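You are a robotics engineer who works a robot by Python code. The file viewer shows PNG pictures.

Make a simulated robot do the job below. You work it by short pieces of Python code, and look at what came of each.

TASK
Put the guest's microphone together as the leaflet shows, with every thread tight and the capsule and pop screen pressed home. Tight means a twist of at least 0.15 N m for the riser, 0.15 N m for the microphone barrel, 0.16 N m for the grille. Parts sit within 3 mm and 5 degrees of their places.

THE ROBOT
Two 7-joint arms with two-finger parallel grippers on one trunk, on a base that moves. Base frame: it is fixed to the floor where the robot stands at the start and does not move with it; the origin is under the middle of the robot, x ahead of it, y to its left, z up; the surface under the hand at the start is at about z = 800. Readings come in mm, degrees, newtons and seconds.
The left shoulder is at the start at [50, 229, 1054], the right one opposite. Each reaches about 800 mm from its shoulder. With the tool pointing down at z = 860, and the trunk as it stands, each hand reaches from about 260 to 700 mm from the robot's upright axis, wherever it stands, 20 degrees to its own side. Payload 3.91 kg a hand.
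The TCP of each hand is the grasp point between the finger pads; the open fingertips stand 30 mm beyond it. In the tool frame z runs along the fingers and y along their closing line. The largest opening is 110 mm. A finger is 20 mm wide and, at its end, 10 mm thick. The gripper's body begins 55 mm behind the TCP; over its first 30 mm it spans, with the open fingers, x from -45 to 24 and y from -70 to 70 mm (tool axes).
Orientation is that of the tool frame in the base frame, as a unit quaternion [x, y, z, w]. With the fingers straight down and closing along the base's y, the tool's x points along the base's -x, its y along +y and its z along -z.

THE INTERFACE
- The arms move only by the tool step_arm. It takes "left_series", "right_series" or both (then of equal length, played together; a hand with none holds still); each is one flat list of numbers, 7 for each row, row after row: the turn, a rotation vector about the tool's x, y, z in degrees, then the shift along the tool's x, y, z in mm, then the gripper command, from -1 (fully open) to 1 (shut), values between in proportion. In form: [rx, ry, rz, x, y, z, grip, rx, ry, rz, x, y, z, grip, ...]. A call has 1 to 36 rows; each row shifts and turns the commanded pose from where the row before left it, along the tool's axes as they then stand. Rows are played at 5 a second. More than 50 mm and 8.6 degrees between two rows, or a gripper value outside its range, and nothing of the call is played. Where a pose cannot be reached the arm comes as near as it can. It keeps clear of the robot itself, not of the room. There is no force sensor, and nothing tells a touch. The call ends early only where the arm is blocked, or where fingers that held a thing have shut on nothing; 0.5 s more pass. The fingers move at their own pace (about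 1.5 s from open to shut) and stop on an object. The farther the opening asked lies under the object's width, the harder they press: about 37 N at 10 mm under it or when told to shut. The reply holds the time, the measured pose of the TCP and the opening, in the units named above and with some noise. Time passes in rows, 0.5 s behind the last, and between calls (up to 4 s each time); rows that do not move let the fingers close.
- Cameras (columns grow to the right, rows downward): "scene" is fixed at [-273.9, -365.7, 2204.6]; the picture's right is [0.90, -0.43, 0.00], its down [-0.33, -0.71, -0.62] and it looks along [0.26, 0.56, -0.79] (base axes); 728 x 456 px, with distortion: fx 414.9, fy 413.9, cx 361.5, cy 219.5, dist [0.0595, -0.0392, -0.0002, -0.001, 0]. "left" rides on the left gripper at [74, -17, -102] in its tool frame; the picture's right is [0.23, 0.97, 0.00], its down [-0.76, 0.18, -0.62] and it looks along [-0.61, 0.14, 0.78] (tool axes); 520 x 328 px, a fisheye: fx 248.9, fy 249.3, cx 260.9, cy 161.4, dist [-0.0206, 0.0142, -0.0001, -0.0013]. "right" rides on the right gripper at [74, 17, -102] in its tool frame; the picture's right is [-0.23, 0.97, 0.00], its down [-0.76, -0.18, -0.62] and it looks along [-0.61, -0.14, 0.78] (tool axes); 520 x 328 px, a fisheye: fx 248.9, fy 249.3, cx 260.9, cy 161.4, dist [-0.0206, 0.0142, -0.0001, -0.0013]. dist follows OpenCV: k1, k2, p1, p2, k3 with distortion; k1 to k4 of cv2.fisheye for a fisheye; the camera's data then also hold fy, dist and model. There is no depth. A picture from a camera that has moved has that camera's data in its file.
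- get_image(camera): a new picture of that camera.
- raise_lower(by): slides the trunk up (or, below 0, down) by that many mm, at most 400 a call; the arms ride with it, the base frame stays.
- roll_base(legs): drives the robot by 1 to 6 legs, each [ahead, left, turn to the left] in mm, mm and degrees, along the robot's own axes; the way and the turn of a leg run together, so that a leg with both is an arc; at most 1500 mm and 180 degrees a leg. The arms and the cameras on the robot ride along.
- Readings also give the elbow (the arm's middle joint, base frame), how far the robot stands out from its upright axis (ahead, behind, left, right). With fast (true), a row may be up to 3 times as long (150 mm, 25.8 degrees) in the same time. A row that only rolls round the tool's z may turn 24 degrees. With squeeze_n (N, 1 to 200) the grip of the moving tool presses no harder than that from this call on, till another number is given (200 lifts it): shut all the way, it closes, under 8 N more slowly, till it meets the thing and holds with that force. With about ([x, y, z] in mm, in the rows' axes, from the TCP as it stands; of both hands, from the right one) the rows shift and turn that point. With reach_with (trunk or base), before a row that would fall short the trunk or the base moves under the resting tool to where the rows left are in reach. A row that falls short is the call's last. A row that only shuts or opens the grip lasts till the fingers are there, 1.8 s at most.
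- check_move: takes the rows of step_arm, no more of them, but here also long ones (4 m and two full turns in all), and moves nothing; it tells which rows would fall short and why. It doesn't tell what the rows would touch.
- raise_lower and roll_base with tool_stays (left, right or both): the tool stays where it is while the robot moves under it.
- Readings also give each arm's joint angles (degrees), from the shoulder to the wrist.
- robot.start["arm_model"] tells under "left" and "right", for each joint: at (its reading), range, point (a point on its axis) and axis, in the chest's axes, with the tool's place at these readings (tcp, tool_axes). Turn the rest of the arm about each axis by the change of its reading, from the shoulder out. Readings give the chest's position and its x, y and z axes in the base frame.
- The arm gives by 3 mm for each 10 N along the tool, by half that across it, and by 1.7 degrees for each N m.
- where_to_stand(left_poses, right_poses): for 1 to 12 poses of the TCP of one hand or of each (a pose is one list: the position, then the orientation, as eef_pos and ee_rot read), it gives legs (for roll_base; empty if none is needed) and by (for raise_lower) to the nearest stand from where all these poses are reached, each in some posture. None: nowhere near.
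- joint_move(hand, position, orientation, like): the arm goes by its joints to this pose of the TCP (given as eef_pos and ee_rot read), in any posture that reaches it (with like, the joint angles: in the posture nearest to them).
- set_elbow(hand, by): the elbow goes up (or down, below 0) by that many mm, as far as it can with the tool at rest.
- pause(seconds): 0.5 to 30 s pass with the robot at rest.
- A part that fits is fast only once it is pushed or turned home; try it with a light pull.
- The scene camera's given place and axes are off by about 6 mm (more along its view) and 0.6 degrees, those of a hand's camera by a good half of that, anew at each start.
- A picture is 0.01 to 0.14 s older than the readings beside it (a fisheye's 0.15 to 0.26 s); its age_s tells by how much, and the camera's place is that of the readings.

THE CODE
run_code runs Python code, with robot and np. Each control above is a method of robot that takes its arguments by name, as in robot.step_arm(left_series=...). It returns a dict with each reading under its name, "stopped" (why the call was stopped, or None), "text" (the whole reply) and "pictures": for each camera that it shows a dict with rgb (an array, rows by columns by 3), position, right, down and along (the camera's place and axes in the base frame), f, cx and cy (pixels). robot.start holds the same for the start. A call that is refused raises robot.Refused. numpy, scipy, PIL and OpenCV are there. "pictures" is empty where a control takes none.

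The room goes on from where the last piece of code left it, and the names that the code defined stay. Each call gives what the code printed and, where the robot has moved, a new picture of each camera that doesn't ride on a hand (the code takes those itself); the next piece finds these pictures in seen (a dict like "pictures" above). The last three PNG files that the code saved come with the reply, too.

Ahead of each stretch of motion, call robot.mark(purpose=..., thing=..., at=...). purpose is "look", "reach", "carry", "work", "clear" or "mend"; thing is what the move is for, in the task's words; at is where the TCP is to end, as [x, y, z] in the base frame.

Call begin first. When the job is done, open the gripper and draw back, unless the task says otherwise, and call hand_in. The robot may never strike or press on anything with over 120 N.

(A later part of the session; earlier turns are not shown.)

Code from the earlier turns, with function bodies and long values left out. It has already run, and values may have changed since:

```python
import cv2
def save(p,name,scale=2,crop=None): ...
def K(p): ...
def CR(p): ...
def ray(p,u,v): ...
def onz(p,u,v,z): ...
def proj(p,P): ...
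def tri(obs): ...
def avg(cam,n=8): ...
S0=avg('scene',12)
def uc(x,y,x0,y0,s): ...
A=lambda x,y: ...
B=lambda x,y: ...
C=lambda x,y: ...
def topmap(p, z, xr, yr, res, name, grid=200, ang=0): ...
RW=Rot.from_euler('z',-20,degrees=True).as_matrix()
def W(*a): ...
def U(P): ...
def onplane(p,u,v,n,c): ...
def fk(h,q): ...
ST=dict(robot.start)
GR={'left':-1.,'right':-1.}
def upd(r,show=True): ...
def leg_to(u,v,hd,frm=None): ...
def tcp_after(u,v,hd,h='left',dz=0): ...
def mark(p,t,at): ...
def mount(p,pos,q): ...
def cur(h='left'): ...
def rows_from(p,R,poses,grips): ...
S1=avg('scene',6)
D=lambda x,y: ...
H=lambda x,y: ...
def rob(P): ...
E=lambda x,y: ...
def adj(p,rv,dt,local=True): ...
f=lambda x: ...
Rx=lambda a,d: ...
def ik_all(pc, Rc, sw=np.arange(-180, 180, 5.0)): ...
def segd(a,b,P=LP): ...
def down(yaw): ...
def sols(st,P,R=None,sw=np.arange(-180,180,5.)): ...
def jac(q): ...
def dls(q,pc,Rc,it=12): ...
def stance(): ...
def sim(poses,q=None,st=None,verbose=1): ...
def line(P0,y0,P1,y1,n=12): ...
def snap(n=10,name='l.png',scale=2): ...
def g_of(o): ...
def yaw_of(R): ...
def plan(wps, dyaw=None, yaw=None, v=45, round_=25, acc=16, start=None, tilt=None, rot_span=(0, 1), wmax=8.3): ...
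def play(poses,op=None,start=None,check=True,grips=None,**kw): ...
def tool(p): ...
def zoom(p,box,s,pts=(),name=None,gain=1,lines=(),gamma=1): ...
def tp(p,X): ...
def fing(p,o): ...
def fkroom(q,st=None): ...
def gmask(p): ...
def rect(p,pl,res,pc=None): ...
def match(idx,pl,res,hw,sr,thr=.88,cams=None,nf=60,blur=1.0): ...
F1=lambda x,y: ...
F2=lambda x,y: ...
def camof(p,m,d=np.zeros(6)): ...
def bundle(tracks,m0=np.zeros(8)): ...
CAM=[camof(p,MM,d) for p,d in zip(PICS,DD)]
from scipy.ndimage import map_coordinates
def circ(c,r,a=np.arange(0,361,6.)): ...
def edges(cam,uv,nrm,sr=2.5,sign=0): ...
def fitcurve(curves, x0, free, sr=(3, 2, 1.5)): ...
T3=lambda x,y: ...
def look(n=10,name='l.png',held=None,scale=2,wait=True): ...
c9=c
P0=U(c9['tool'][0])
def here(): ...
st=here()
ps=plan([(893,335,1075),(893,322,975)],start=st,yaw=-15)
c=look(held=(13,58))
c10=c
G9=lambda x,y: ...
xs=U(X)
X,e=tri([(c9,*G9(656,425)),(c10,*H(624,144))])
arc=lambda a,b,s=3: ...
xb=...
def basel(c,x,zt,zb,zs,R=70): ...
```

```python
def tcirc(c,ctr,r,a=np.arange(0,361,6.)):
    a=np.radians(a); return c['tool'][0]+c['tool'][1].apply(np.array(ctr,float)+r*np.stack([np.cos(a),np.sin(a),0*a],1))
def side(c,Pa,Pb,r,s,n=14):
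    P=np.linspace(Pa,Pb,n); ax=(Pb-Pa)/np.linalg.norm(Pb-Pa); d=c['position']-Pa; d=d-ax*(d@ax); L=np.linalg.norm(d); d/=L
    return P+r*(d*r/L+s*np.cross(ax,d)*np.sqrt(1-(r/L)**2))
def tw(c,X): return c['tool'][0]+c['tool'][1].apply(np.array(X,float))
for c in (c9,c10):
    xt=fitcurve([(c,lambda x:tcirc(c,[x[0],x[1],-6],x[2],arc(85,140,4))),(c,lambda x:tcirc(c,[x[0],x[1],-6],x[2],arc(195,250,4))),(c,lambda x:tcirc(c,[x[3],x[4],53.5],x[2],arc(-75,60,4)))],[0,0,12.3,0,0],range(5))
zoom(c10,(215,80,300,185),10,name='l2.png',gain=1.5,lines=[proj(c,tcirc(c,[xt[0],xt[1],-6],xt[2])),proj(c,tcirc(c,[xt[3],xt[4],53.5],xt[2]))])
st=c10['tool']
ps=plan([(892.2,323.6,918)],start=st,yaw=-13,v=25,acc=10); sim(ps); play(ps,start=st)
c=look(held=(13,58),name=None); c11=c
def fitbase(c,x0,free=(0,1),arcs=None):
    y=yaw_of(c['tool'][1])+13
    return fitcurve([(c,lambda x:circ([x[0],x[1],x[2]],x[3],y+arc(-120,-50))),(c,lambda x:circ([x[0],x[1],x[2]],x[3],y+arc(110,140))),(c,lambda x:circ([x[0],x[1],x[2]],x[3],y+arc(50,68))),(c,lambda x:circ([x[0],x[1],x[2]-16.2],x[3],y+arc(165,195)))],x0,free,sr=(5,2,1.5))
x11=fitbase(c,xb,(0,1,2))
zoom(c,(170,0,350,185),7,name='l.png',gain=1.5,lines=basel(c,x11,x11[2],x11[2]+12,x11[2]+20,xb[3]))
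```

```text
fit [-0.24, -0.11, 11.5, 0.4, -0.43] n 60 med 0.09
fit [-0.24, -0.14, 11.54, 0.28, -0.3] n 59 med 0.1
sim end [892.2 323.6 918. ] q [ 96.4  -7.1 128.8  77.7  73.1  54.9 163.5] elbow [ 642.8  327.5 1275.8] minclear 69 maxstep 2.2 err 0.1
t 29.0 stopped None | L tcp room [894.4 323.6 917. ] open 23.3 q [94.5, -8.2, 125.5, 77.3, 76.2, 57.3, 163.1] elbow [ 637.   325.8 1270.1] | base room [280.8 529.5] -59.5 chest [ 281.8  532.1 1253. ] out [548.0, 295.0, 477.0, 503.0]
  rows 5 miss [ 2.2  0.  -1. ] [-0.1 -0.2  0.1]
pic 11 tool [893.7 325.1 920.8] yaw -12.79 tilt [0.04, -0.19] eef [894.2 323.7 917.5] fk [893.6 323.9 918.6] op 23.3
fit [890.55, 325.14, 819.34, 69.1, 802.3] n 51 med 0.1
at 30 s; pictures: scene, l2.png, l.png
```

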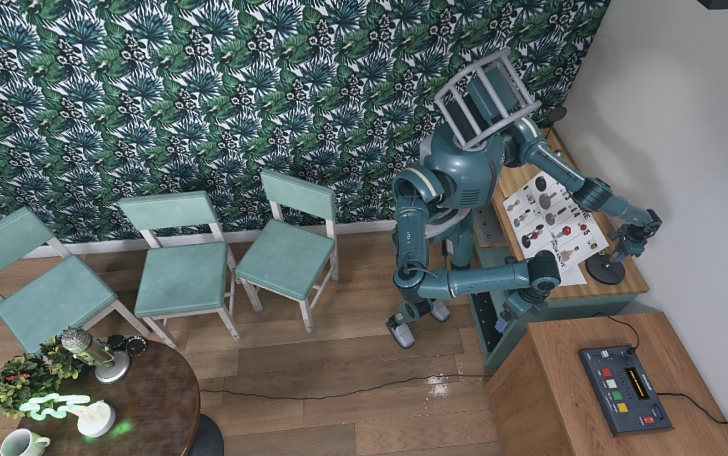

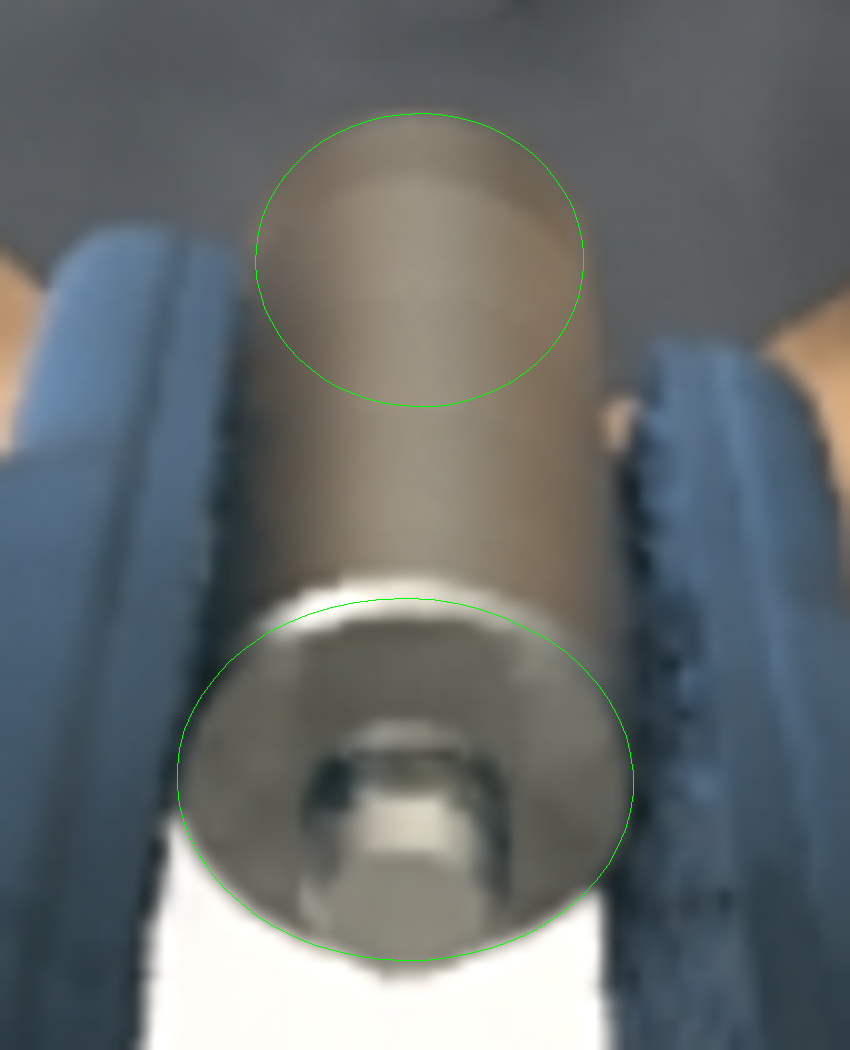

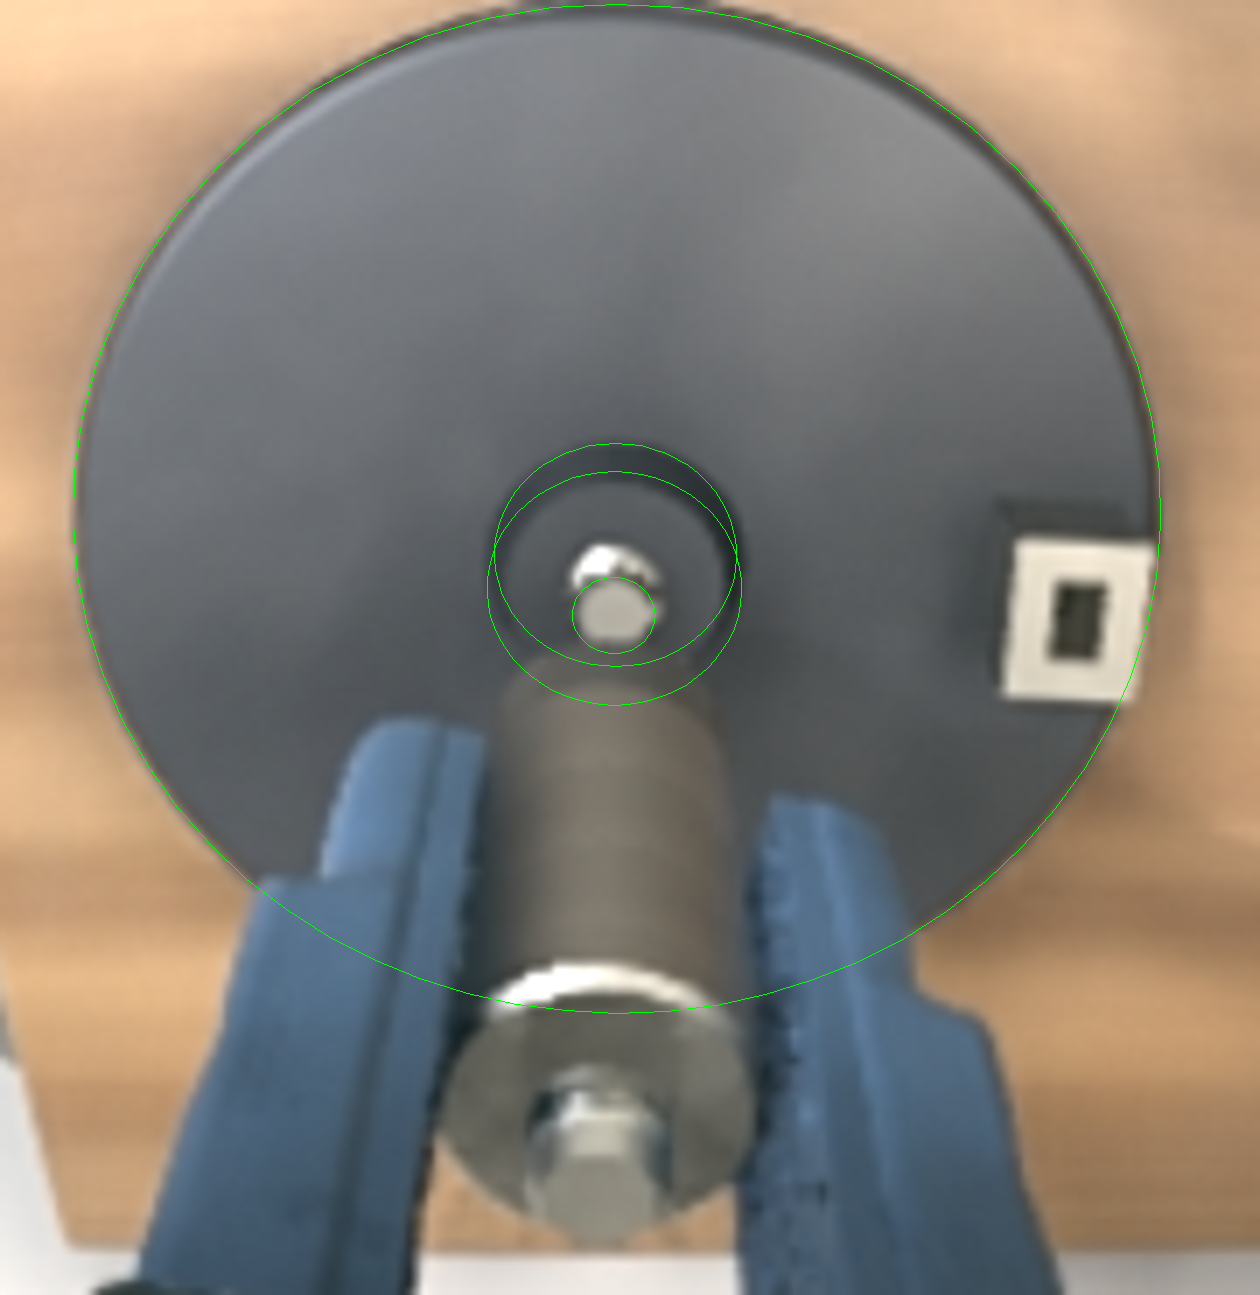

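```python
BC=np.array([892.2,323.6,818.5])
def loc(c,x): 
    t=U(c['tool'][0])-(x[:3]-BC); print('tool by base',t); return (W(t),c['tool'][1])
st=loc(c11,x11)
ps=plan([(892.6,323.6,905),(892.6,323.6,897)],start=st,yaw=-12,v=10,acc=5,round_=3); play(ps,start=st)
c=look(held=(13,58),name=None); c12=c
def fitbase(c,x0,free=(0,1,2),arcs=((-130,-50),(110,140),(50,66)),sr=(5,2,1.5)):
    y=yaw_of(c['tool'][1])+13
    return fitcurve([(c,lambda x,a=a:circ(x[:3],x[3],y+arc(*a))) for a in arcs],x0,free,sr=sr)
x12=fitbase(c,xb); st=loc(c,x12)
zoom(c,(160,0,360,185),6,name='l.png',gain=1.8,lines=basel(c,x12,x12[2],x12[2]+12,x12[2]+20,xb[3]))
sim(plan([(892.2,323.6,880)]))
```

```text
tool by base [895.3 323.6 920. ]
t 30.7 stopped None | L tcp room [891.1 322.1 894.2] open 23.3 q [91.6, -7.5, 126.3, 74.8, 77.3, 56.2, 164.8] elbow [ 643.2  325.3 1249.6] | base room [280.8 529.5] -59.5 chest [ 281.8  532.1 1253. ] out [548.0, 295.0, 474.0, 503.0]
  rows 4 miss [-1.5 -1.5 -2.8] [-0.   0.3 -0. ]
pic 12 tool [891.8 322.2 896.1] yaw -11.78 tilt [0.01, 0.15] eef [891.1 322.3 894.2] fk [890.8 322.  894.9] op 23.3
fit [892.01, 323.6, 818.76, 69.1, 802.3] n 44 med 0.09
tool by base [892.  322.2 895.8]
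sim end [892.2 323.6 880. ] q [ 89.8  -6.8 126.9  73.4  78.2  54.8 164.6] elbow [ 644.   328.  1239.6] minclear 38 maxstep 1.0 err 0.1
at 31 s; pictures: scene, l.png
```

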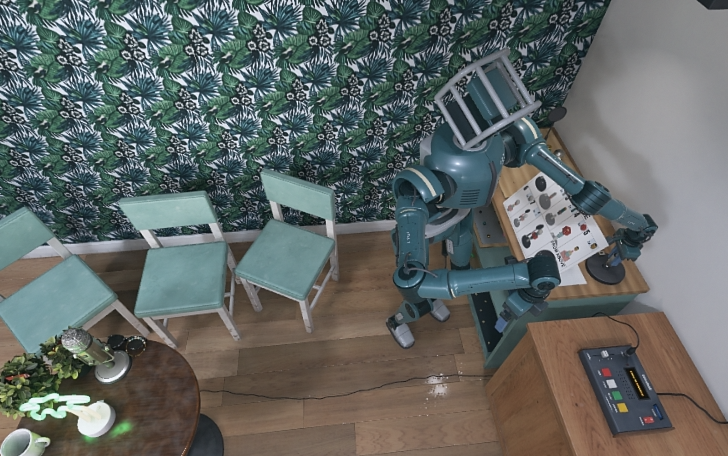

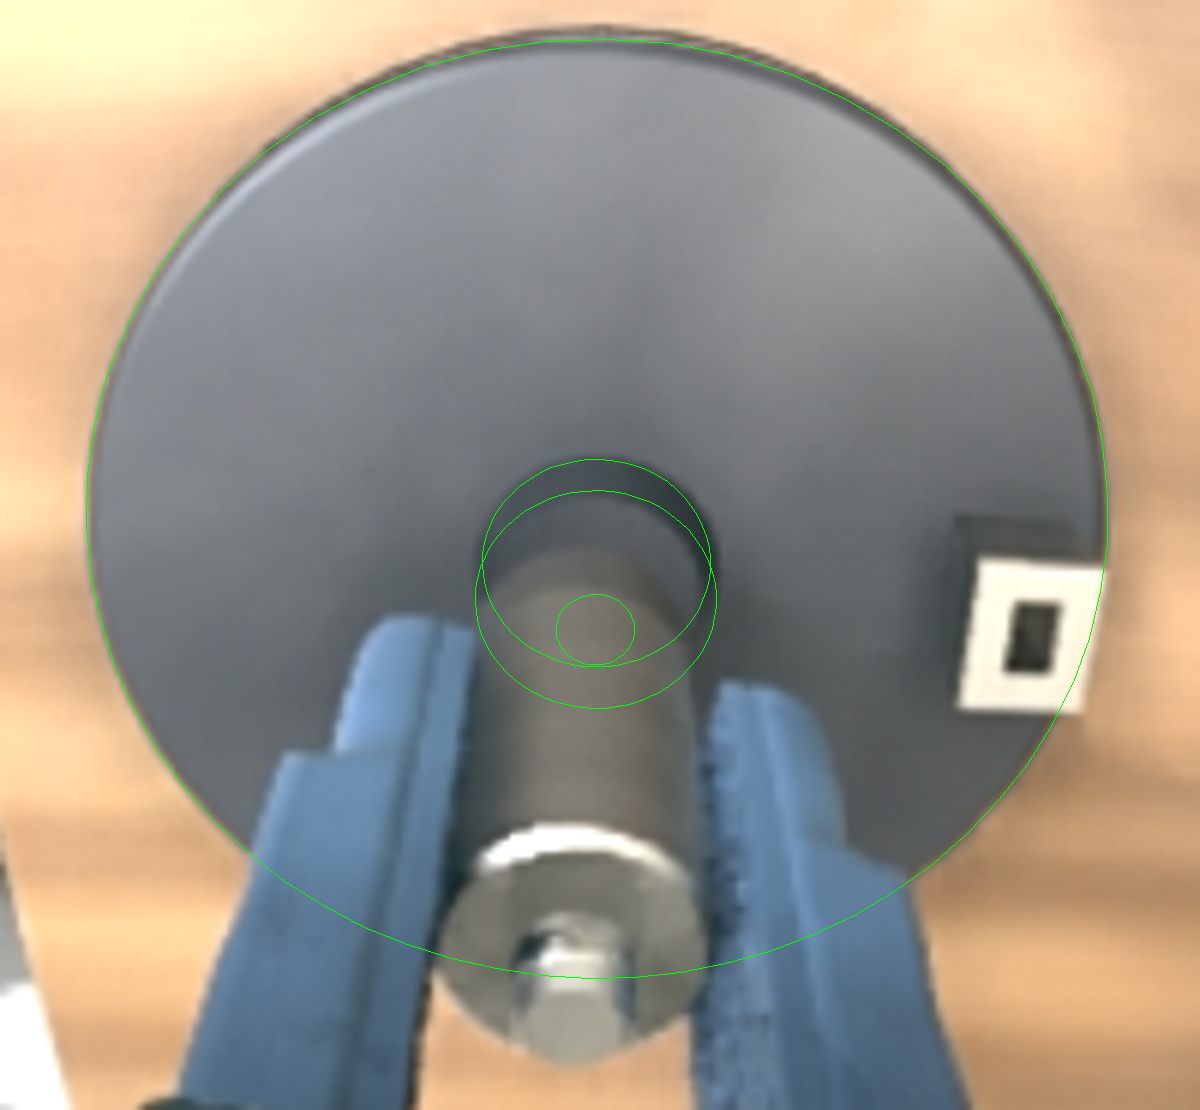

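```python
st=(st[0],down(-11.8))
ps=[(W(892.3,323.6,894.5),down(-11.8)),(W(892.3,323.8,892.5),down(-11.8)),(W(892.3,323.8,890),down(-11.8)),(W(892.3,323.8,887.5),down(-11.8))]
play(ps,start=st)
c=look(held=(13,58),name=None); c13=c
x13=fitbase(c,xb); st=loc(c,x13)
def fitheld(c): return fitcurve([(c,lambda x:tcirc(c,[x[0],x[1],-6],x[2],arc(85,140,4))),(c,lambda x:tcirc(c,[x[0],x[1],-6],x[2],arc(195,250,4)))],[0,0,11.5],range(2))
fitheld(c)
zoom(c,(160,0,360,185),6,name='l.png',gain=1.8,lines=basel(c,x13,x13[2],x13[2]+12,x13[2]+20,xb[3])[:1])
```

```text
t 32.2 stopped None | L tcp room [891.6 323.9 887.4] open 23.4 q [90.6, -7.1, 126.6, 74.4, 77.9, 55.5, 164.4] elbow [ 643.8  327.  1246.1] | base room [280.8 529.5] -59.5 chest [ 281.9  532.2 1253.1] out [546.0, 295.0, 475.0, 503.0]
  rows 4 miss [-0.7  0.1 -0.1] [-0.   0.2 -0.1]
pic 13 tool [892.  324.3 886. ] yaw -11.85 tilt [-0.0, 0.23] eef [891.6 323.9 887.4] fk [891.1 323.8 886.7] op 23.0
fit [891.7, 323.81, 816.42, 69.1, 802.3] n 43 med 0.08
tool by base [892.5 324.1 888.1]
fit [-0.07, -0.04, 11.5] n 26 med 0.18
at 33 s; pictures: scene, l.png
```

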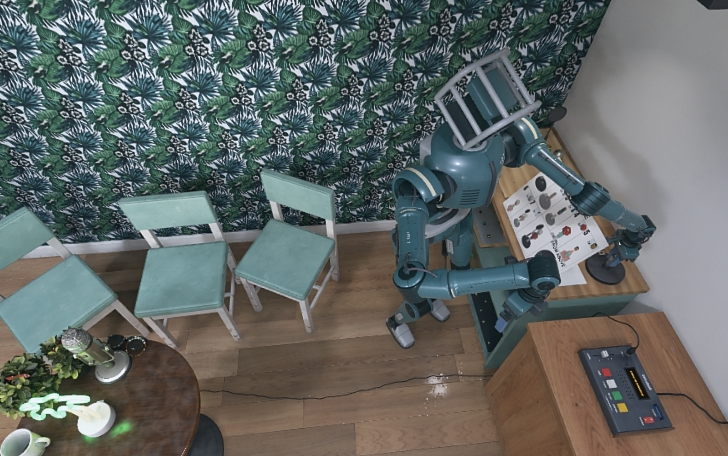

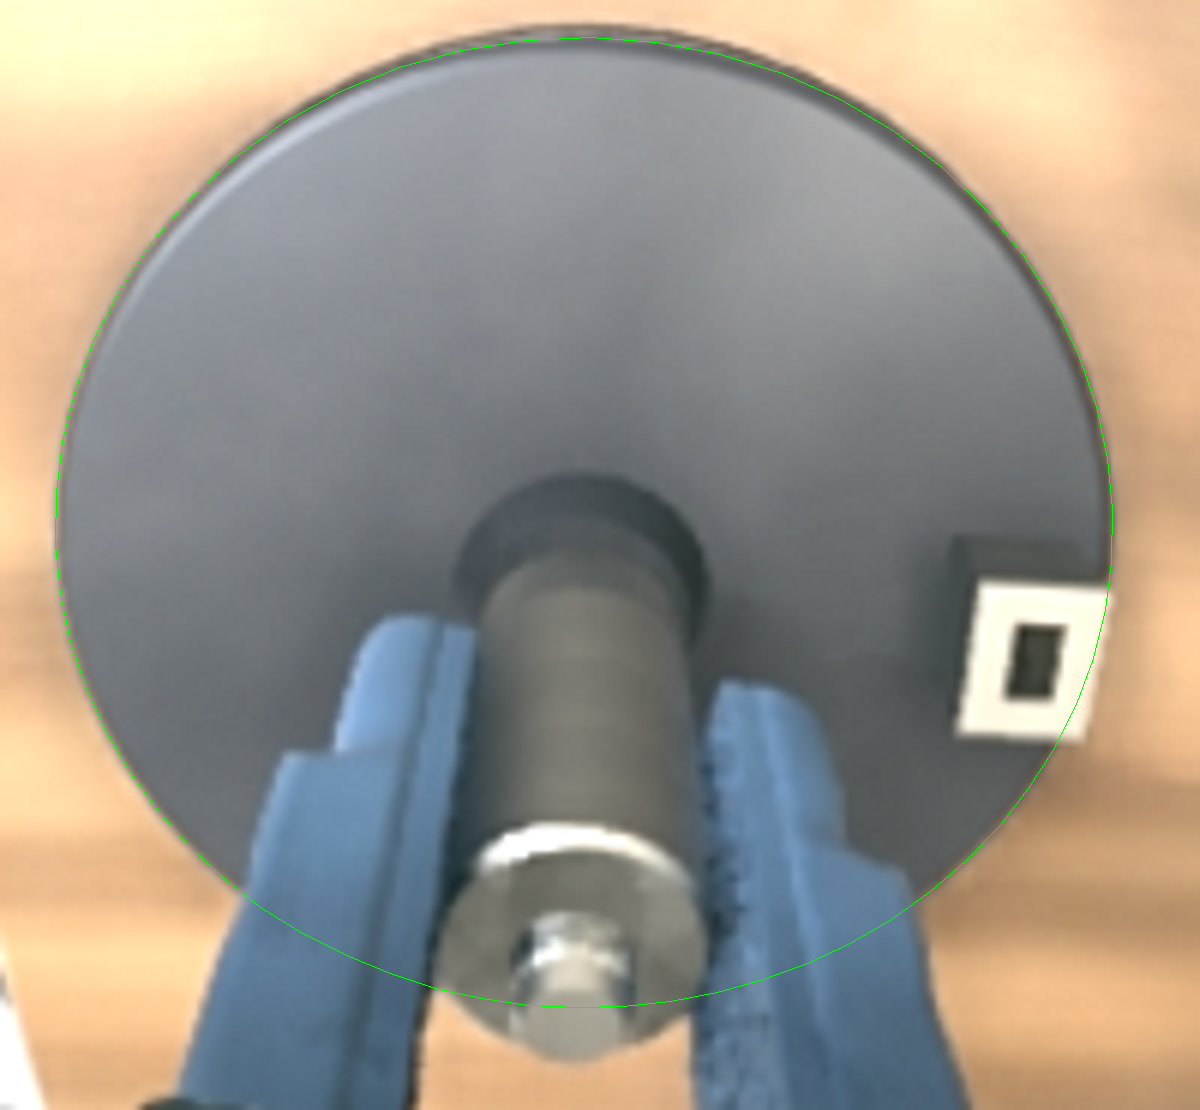

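```python
def twist(ang,dz0=0,dz1=0,step=20,g=1.,**kw):
    s=np.sign(ang); a=abs(ang); e=min(8,a/2); rest=a-2*e; n=int(np.ceil(rest/step))
    rows=[0,0,s*e,0,0,dz0,g]+[0,0,s*rest/max(n,1),0,0,0,g]*n+[0,0,s*e,0,0,dz1,g]; rows=[float(x) for x in rows]
    t=robot.check_move(left_series=rows)['text']
    if 'every row is in reach' not in t: print(t); raise RuntimeError
    GR['left']=g
    return upd(robot.step_arm(left_series=rows,**kw))
def plan_view(c,x,z,name='t.png',half=90,res=.25,gain=1.5):
    q=dict(c); q['rgb']=(c['rgb']*gain).clip(0,255)
    topmap(q,z,(x[0]-half,x[0]+half),(x[1]-half,x[1]+half),res,name,grid=0,ang=-20)
mark('work','riser',W(892.3,323.8,884))
twist(135,dz0=2)
c=look(held=(13,58)); c14=c
x14=fitbase(c,xb); st=loc(c,x14); fitheld(c)
plan_view(c,x14,x14[2]+18.2)
```

```text
t 34.8 stopped None | L tcp room [894.4 324.6 886.4] open 23.0 q [91.2, -5.8, 128.9, 73.5, 75.5, 53.6, 30.0] elbow [ 649.   332.3 1248.8] | base room [280.8 529.5] -59.5 chest [ 281.5  533.6 1256.3] out [546.0, 295.0, 521.0, 504.0]
pic 14 tool [894.3 324.1 887. ] yaw -147.12 tilt [0.14, 0.12] eef [894.4 324.6 886.4] fk [892.9 325.4 886.5] op 23.0
fit [893.97, 324.56, 818.12, 69.1, 802.3] n 41 med 0.09
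tool by base [892.5 323.2 887.4]
fit [-0.07, 0.15, 11.5] n 28 med 0.11
at 35 s; pictures: scene, l.png, t.png
```

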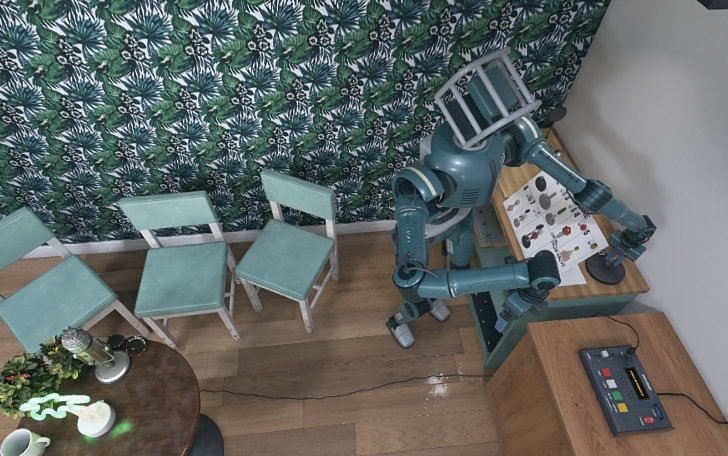

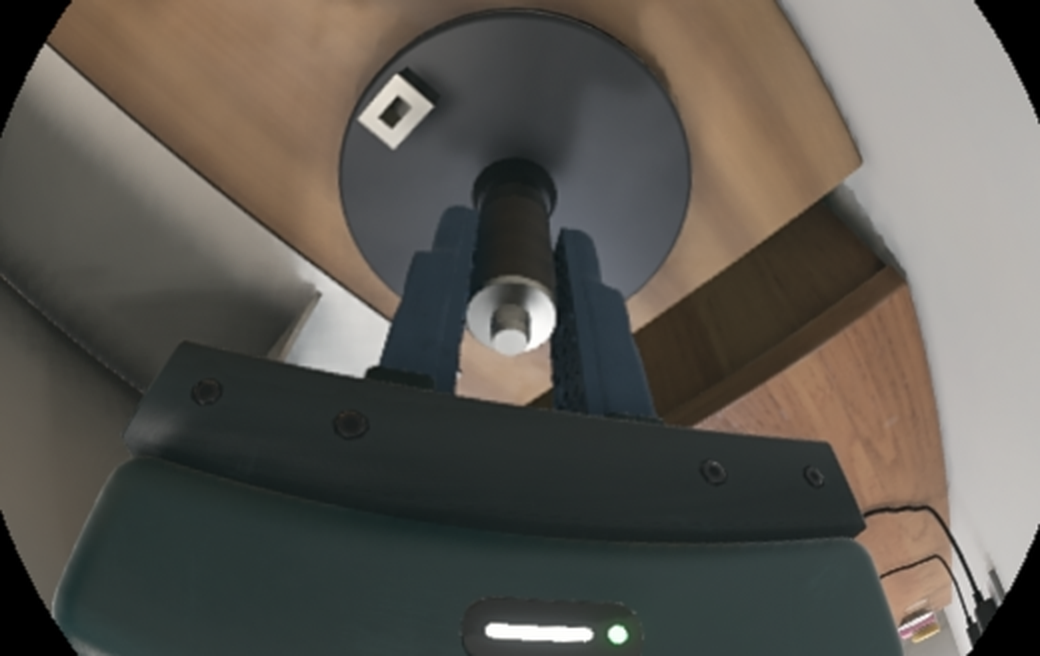

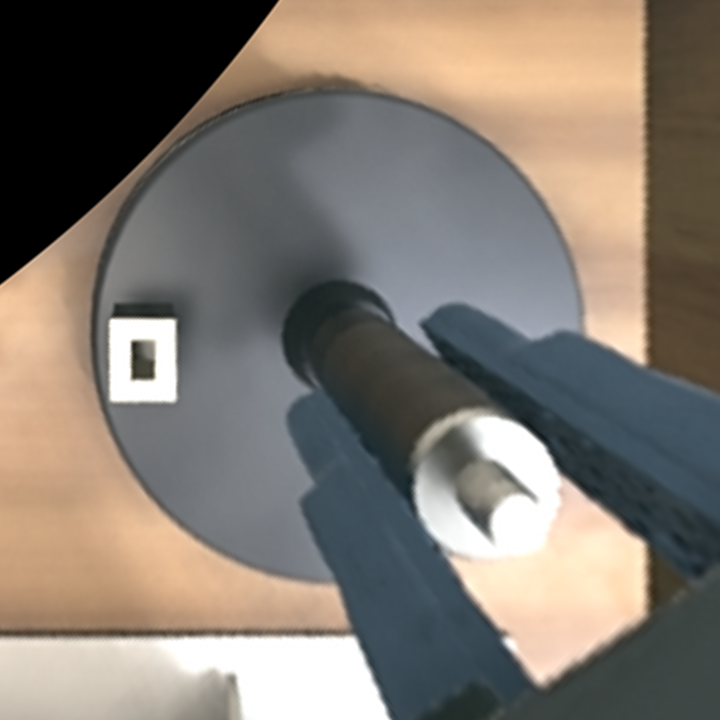

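```python
import io,contextlib
def gray(p): return cv2.cvtColor(np.asarray(p['rgb'],'float32'),cv2.COLOR_RGB2GRAY)
def sock_az(c,x):
    az=np.arange(0,360,.5); a=np.radians(az)[:,None]; g=gray(c); m=gmask(c)
    def samp(pts):
        pts=np.array(pts,float); r=54+pts[None,:,0]; t=pts[None,:,1]
        P=np.stack([x[0]+r*np.cos(a)-t*np.sin(a),x[1]+r*np.sin(a)+t*np.cos(a),0*r*a+x[2]+18.2],-1)
        uv=proj(c,P.reshape(-1,3)@RW.T); return map_coordinates(g,uv.T[::-1],order=1).reshape(len(az),-1),map_coordinates(m,uv.T[::-1],order=0).reshape(len(az),-1).min(1)
    b,m1=samp([(r,t) for r in(-2,0,2) for t in(-9.5,-6.2,6.2,9.5)]); d,m2=samp([(r,t) for r in(-2,0,2) for t in(-11.5,-4,4,11.5)])
    s=(b.mean(1)-d.mean(1))*(m1>0)*(m2>0); return (az[s.argmax()] if s.max()>30 else None),round(float(s.max()))
def scene_sock():
    s=avg('scene',4); a=gray(S0)[249:258,599:607]; b=gray(s)[249:258,599:607]
    return round(float(np.corrcoef(a.ravel(),b.ravel())[0,1]),3)
def probe(ycmd,held,arcs=None):
    with contextlib.redirect_stdout(io.StringIO()):
        c=look(n=5,held=held,wait=False); x=fitbase(c,[*BC,69.1,802]) if arcs is None else fitbase(c,[*BC,69.1,802],arcs=arcs); t=U(loc(c,x)[0])
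    R=c['tool'][1]; lag=(yaw_of(R)-ycmd+180)%360-180; lag2=(yaw_of(cur()[1])-ycmd+180)%360-180; az=sock_az(c,x); sc=scene_sock()
    print('  yaw cmd',round(ycmd,1),'lag',round(lag,2),round(lag2,2),'tool',t,'eef',c['eef'],'tilt',U((R*down(yaw_of(R)).inv()).as_rotvec(degrees=True)).round(2).tolist()[:2],'socket',az,sc,'q7',ST['left_joint angles'][6],'op',ST['left_opening'])
    return c,x,t,lag,az[0],sc
print(sock_az(c13,x13),sock_az(c14,x14),scene_sock())
YC=-146.85
def screw(total,held,chunk=65,pitch=1.8,az0=90,lagmax=.45,arcs=None,**kw):
    global YC,c,xc,tc
    n=int(np.ceil(total/chunk)); a=total/n
    for i in range(n):
        with contextlib.redirect_stdout(io.StringIO()): r=twist(a,dz0=pitch*a/720,dz1=pitch*a/720,**kw)
        YC-=a; c,xc,tc,lag,az,sc=probe(YC,held,arcs)
        if r['stopped']: print(r['text']); break
        if lag>lagmax or (az is not None and abs(az-az0)>2) or (az is None and sc<.85): print('  -> halt'); break
screw(195,(13,58))
plan_view(c,xc,xc[2]+18.2)
```

```text
(np.float64(90.5), 90) (np.float64(90.0), 140) 0.967
  yaw cmd -211.8 lag -0.22 -0.25 tool [891.9 323.4 887. ] eef [894.  323.5 887.2] tilt [0.09, 0.03] socket (np.float64(73.0), 69) 0.979 q7 -35.3 op 23.0
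  -> halt
at 37 s; pictures: scene, l.png, t.png
```

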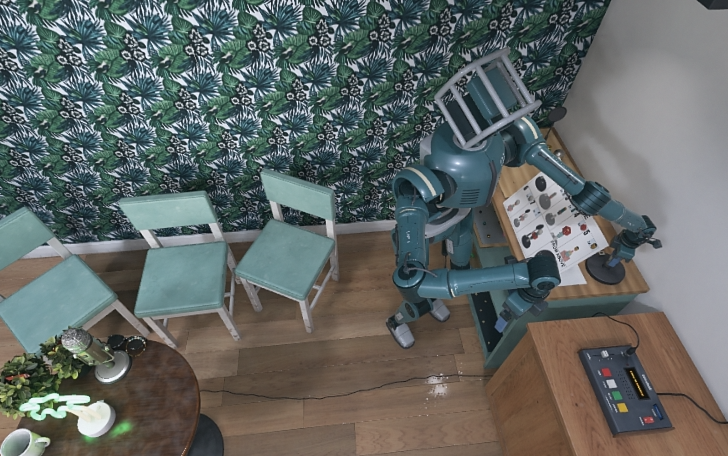

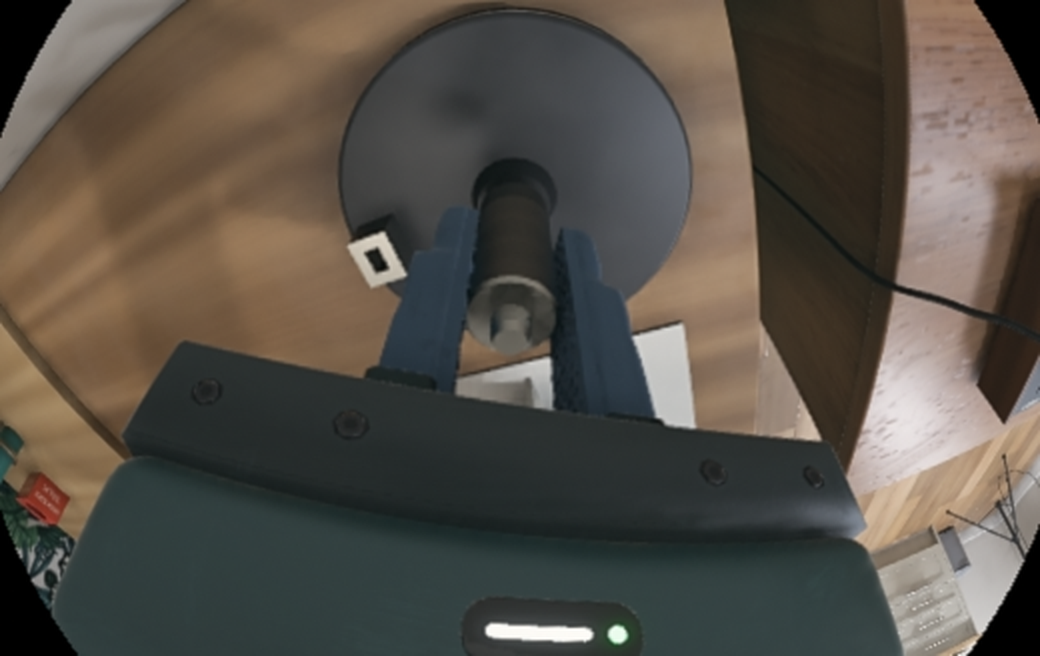

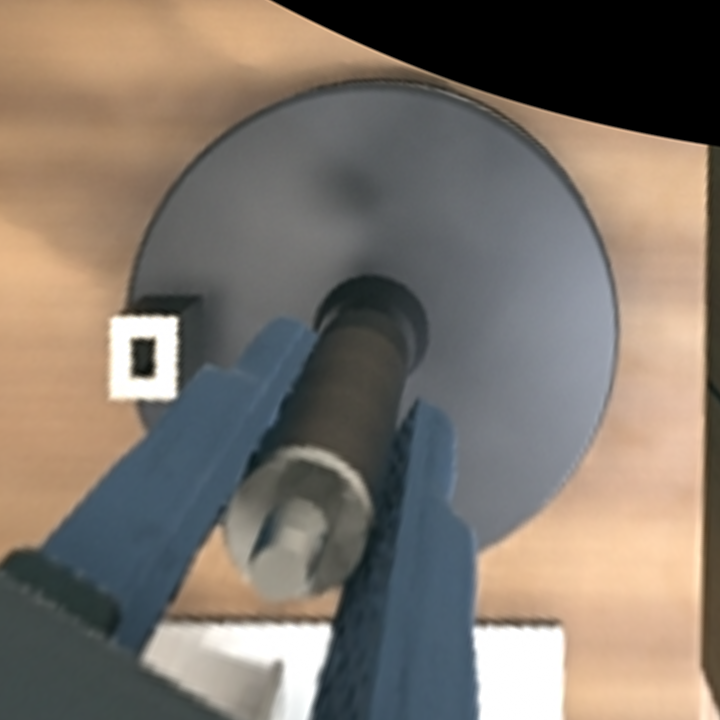

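```python
def sock_az(c,x):
    az=np.arange(0,360,.5); a=np.radians(az)[:,None]; g=gray(c)
    def samp(pts):
        pts=np.array(pts,float); r=54+pts[None,:,0]; t=pts[None,:,1]
        P=np.stack([x[0]+r*np.cos(a)-t*np.sin(a),x[1]+r*np.sin(a)+t*np.cos(a),0*r*a+x[2]+18.2],-1)
        uv=proj(c,P.reshape(-1,3)@RW.T); return map_coordinates(g,uv.T[::-1],order=1).reshape(len(az),-1).mean(1)
    s=samp([(r,t) for r in(-2,0,2) for t in(-9.5,-6.2,6.2,9.5)])-samp([(r,t) for r in(-2,0,2) for t in(-11.5,-4,4,11.5)])
    k=s.argmax(); ok=min(samp([(0,-8)])[k],samp([(0,8)])[k],samp([(5.5,0)])[k],samp([(-5.5,0)])[k])-samp([(0,0)])[k]
    return (float(az[k]) if ok>25 and s[k]>25 else None),round(float(s.max()))
print(sock_az(c,xc))
screw(130,(13,58))
plan_view(c,xc,xc[2]+18.2)
```

```text
(89.0, 136)
  yaw cmd -276.9 lag 0.2 0.04 tool [892.1 323.7 886.9] eef [891.7 323.7 885.1] tilt [0.13, 0.23] socket (None, 15) 0.975 q7 -99.7 op 23.0
  yaw cmd -341.9 lag 0.2 0.13 tool [892.3 324.1 886.6] eef [891.8 323.1 885.8] tilt [0.07, 0.09] socket (88.0, 47) 0.966 q7 -163.7 op 23.0
at 39 s; pictures: scene, l.png, t.png
```

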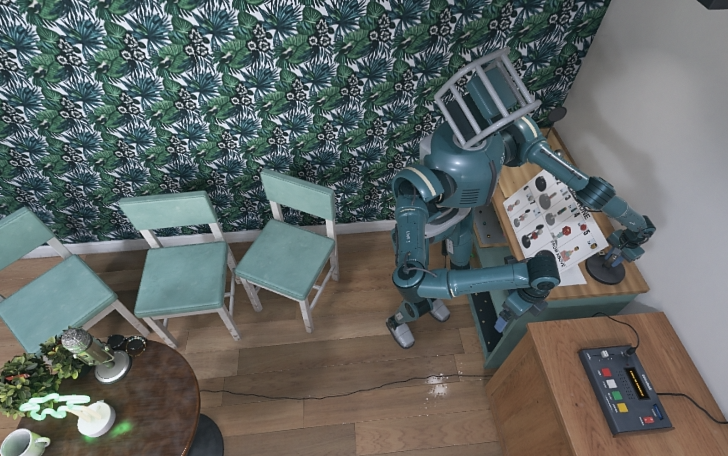

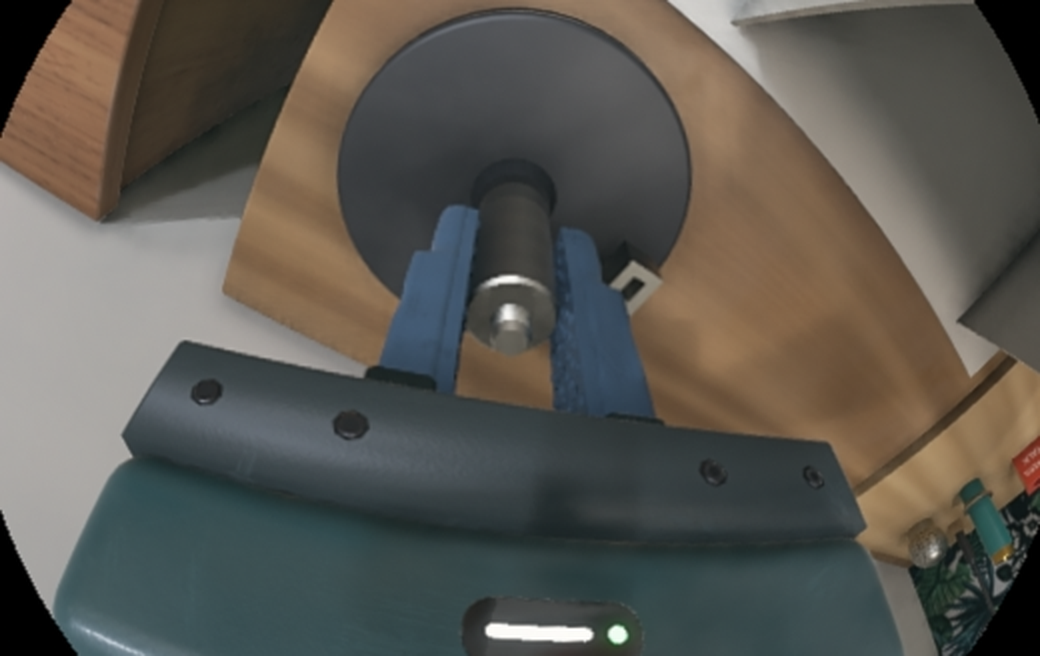

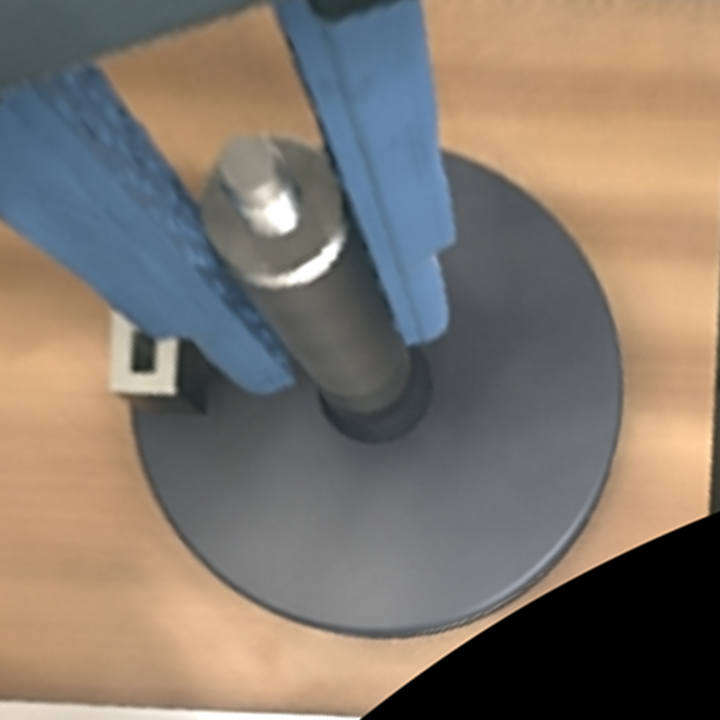

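```python
def rewind(ang,op,dz=0,shift=(0,0),**kw):
    global YC
    g=g_of(op); n=int(np.ceil((ang-16)/23.9))
    rows=[0,0,0,0,0,0,g]+[0,0,-8,0,0,0,g]+[0,0,-(ang-16)/n,0,0,0,g]*n+[0,0,-8,shift[0],shift[1],dz,g]+[0,0,0,0,0,0,g]+[0,0,0,0,0,0,1]
    rows=[float(x) for x in rows]; t=robot.check_move(left_series=rows)['text']
    if 'every row is in reach' not in t: print(t); raise RuntimeError
    YC+=ang; GR['left']=1.
    return upd(robot.step_arm(left_series=rows,**kw))
print(ST['left_joint angles'],U(ST['left_elbow']))
rewind(330,38)
c,xc,tc,lag,az,sc=probe(YC,(13,58))
def riser_top(c,z0=-7): return fitcurve([(c,lambda x:tcirc(c,x[:3],11.5,arc(85,140,4))),(c,lambda x:tcirc(c,x[:3],11.5,arc(195,250,4)))],[-.1,0,z0],(1,2))
def top_z(c,xc,z0,r,arcs):
    y=yaw_of(c['tool'][1])+13
    x=fitcurve([(c,lambda x,a=a:circ([xc[0],xc[1],xc[2]+x[0]-BC[2]],r,y+arc(*a,4))) for a in arcs],[z0],[0]); return x[0]
RA=((25,80),(-85,-28))
top_z(c13,x13,894,11.5,RA); top_z(c14,x14,894,11.5,RA); top_z(c,xc,892.6,11.5,RA)
```

```text
[92.9, -4.5, 132.2, 73.6, 72.1, 51.3, -163.7] [ 654.7  332.1 1258.2]
t 44.3 stopped None | L tcp room [892.9 324.2 883.1] open 23.3 q [84.9, -9.7, 118.4, 73.2, 86.2, 60.8, 163.8] elbow [ 631.9  326.1 1218.1] | base room [280.7 529.5] -59.5 chest [ 281.7  531.9 1255.8] out [547.0, 295.0, 476.0, 504.0]
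  yaw cmd -11.9 lag -0.04 -0.2 tool [893.3 323.9 883.7] eef [892.9 324.2 883.1] tilt [0.07, 0.11] socket (90.5, 94) 0.979 q7 163.8 op 23.3
fit [894.26] n 27 med 0.47
fit [894.43] n 18 med 0.16
fit [892.97] n 28 med 0.45
at 44 s; pictures: scene, l.png
```

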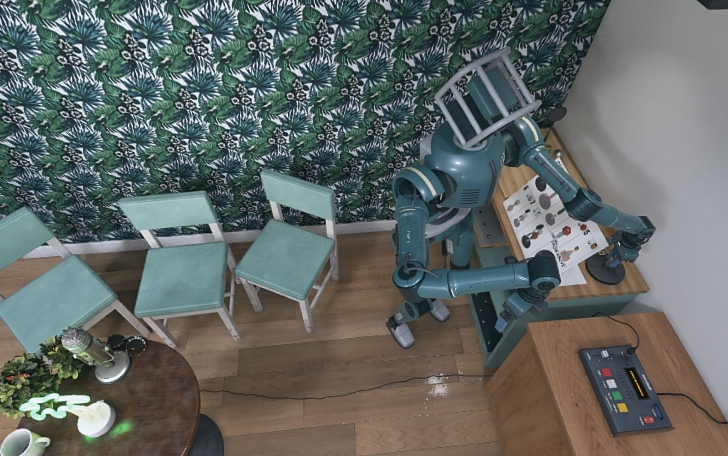

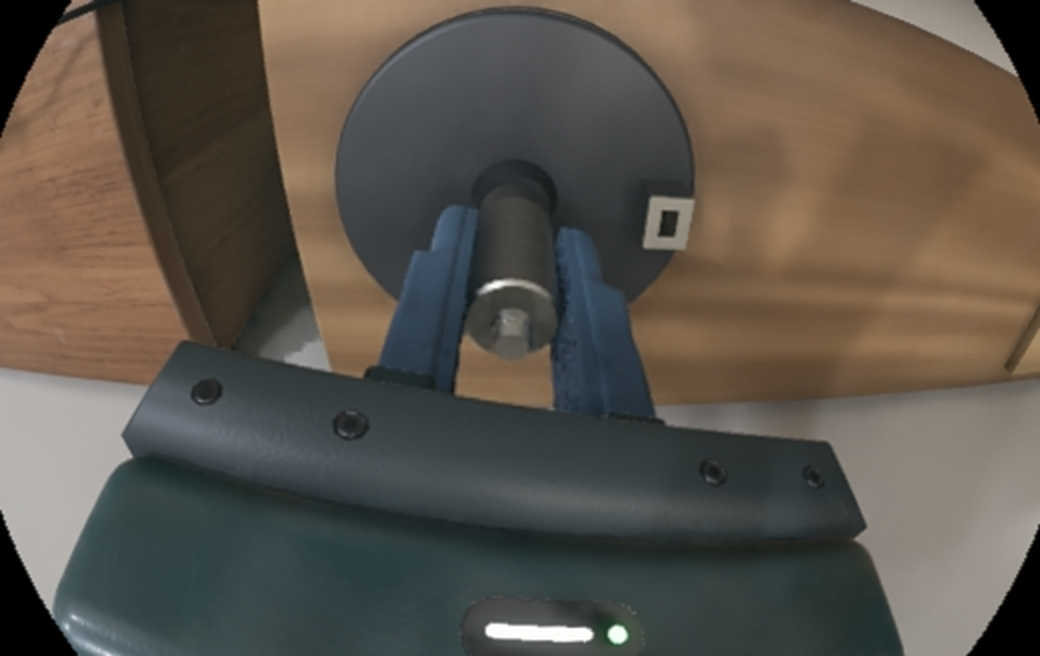

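```python
def clear_now():
    e=U(ST['left_elbow']); p,R=cur(); w=U(p-R.apply([0,0,190])); return round(segd(e,w)-42)
print('clear',clear_now())
screw(330,(13,58),chunk=66,pitch=1.5,lagmax=.5)
print('clear',clear_now())
top_z(c,xc,892,11.5,RA)
plan_view(c,xc,xc[2]+18.2)
```

```text
clear 31
  yaw cmd -77.9 lag -0.19 -0.18 tool [893.2 322.7 883.2] eef [892.9 324.3 882.9] tilt [0.2, 0.21] socket (87.0, 72) 0.961 q7 97.9 op 23.2
  -> halt
clear 32
fit [892.52] n 24 med 0.44
at 46 s; pictures: scene, l.png, t.png
```

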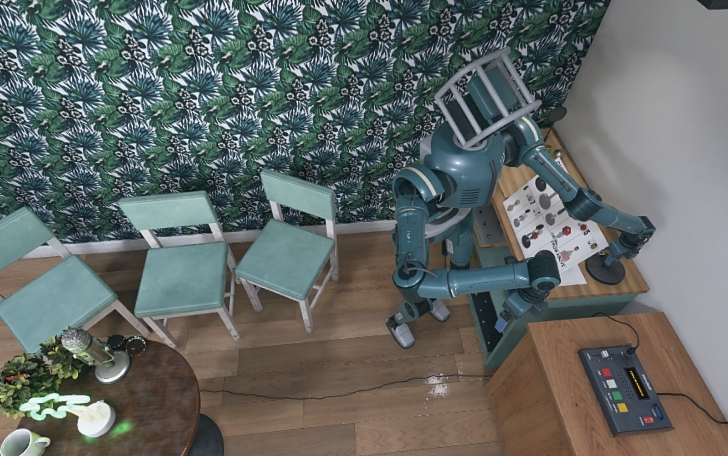

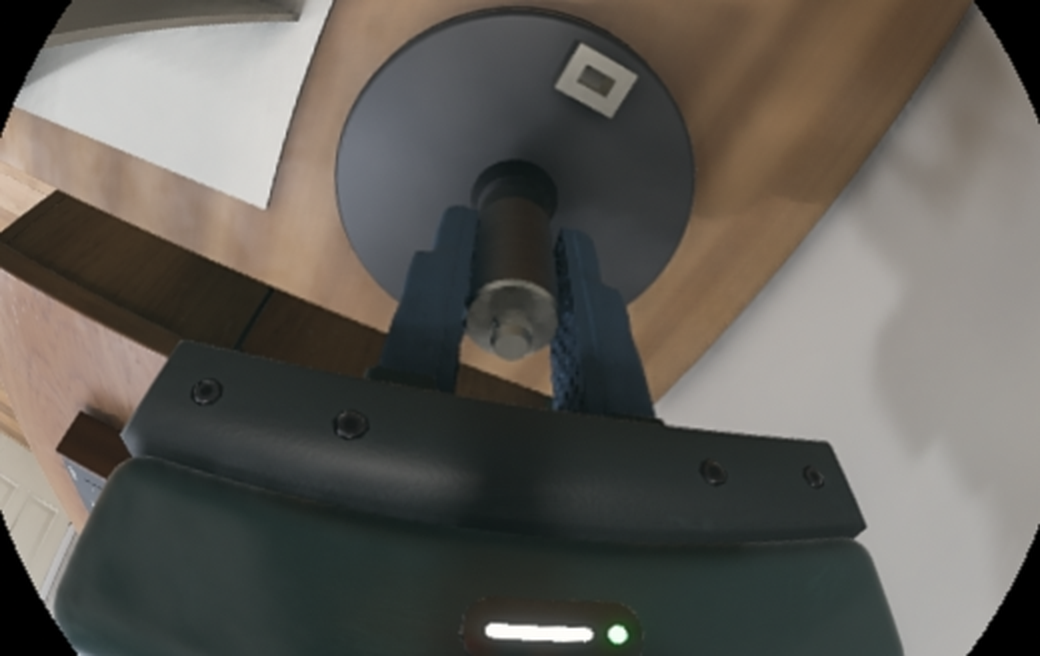

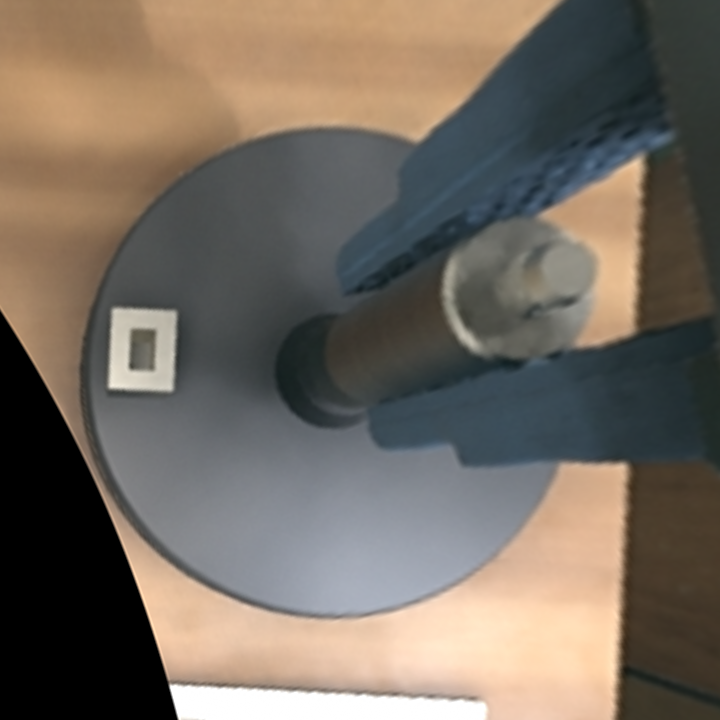

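```python
def screw(total,held,chunk=65,pitch=1.5,az0=90,lagmax=.5,arcs=None,daz=5,**kw):
    global YC,c,xc,tc,az
    n=int(np.ceil(total/chunk)); a=total/n
    for i in range(n):
        with contextlib.redirect_stdout(io.StringIO()): r=twist(a,dz0=pitch*a/720,dz1=pitch*a/720,**kw)
        YC-=a; c,xc,tc,lag,az,sc=probe(YC,held,arcs)
        if r['stopped']: print(r['text']); break
        if lag>lagmax or (az is not None and abs(az-az0)>daz) or (az is None and sc<.85): print('  -> halt'); break
screw(264,(13,58),chunk=44,az0=88)
print('clear',clear_now())
top_z(c,xc,892,11.5,RA)
plan_view(c,xc,xc[2]+18.2)
```

```text
yaw cmd -121.9 lag 0.15 0.02 tool [892.3 322.6 883.2] eef [892.9 324.4 882.7] tilt [0.11, 0.06] socket (90.0, 117) 0.972 q7 53.9 op 23.2
  yaw cmd -165.9 lag -0.16 0.01 tool [891.5 323.  882.9] eef [892.5 322.8 881. ] tilt [0.12, 0.07] socket (88.0, 159) 0.966 q7 9.9 op 23.2
  yaw cmd -209.9 lag -0.07 -0.1 tool [891.1 323.7 882.8] eef [892.5 322.8 880.8] tilt [0.22, 0.09] socket (87.5, 145) 0.977 q7 -33.8 op 23.2
  yaw cmd -253.9 lag -0.08 -0.2 tool [891.5 323.5 883.5] eef [892.4 322.8 880.7] tilt [0.22, 0.03] socket (None, 17) 0.952 q7 -77.5 op 23.2
  yaw cmd -297.9 lag -0.25 -0.21 tool [892.3 324.8 882.7] eef [892.4 322.8 880.5] tilt [0.06, -0.0] socket (None, 16) 0.955 q7 -121.2 op 23.2
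  yaw cmd -341.9 lag -0.15 -0.1 tool [892.9 324.2 882.4] eef [891.4 325.  882. ] tilt [0.19, -0.05] socket (None, 53) 0.969 q7 -164.5 op 23.2
clear 44
fit [891.83] n 28 med 0.3
at 53 s; pictures: scene, l.png, t.png
```

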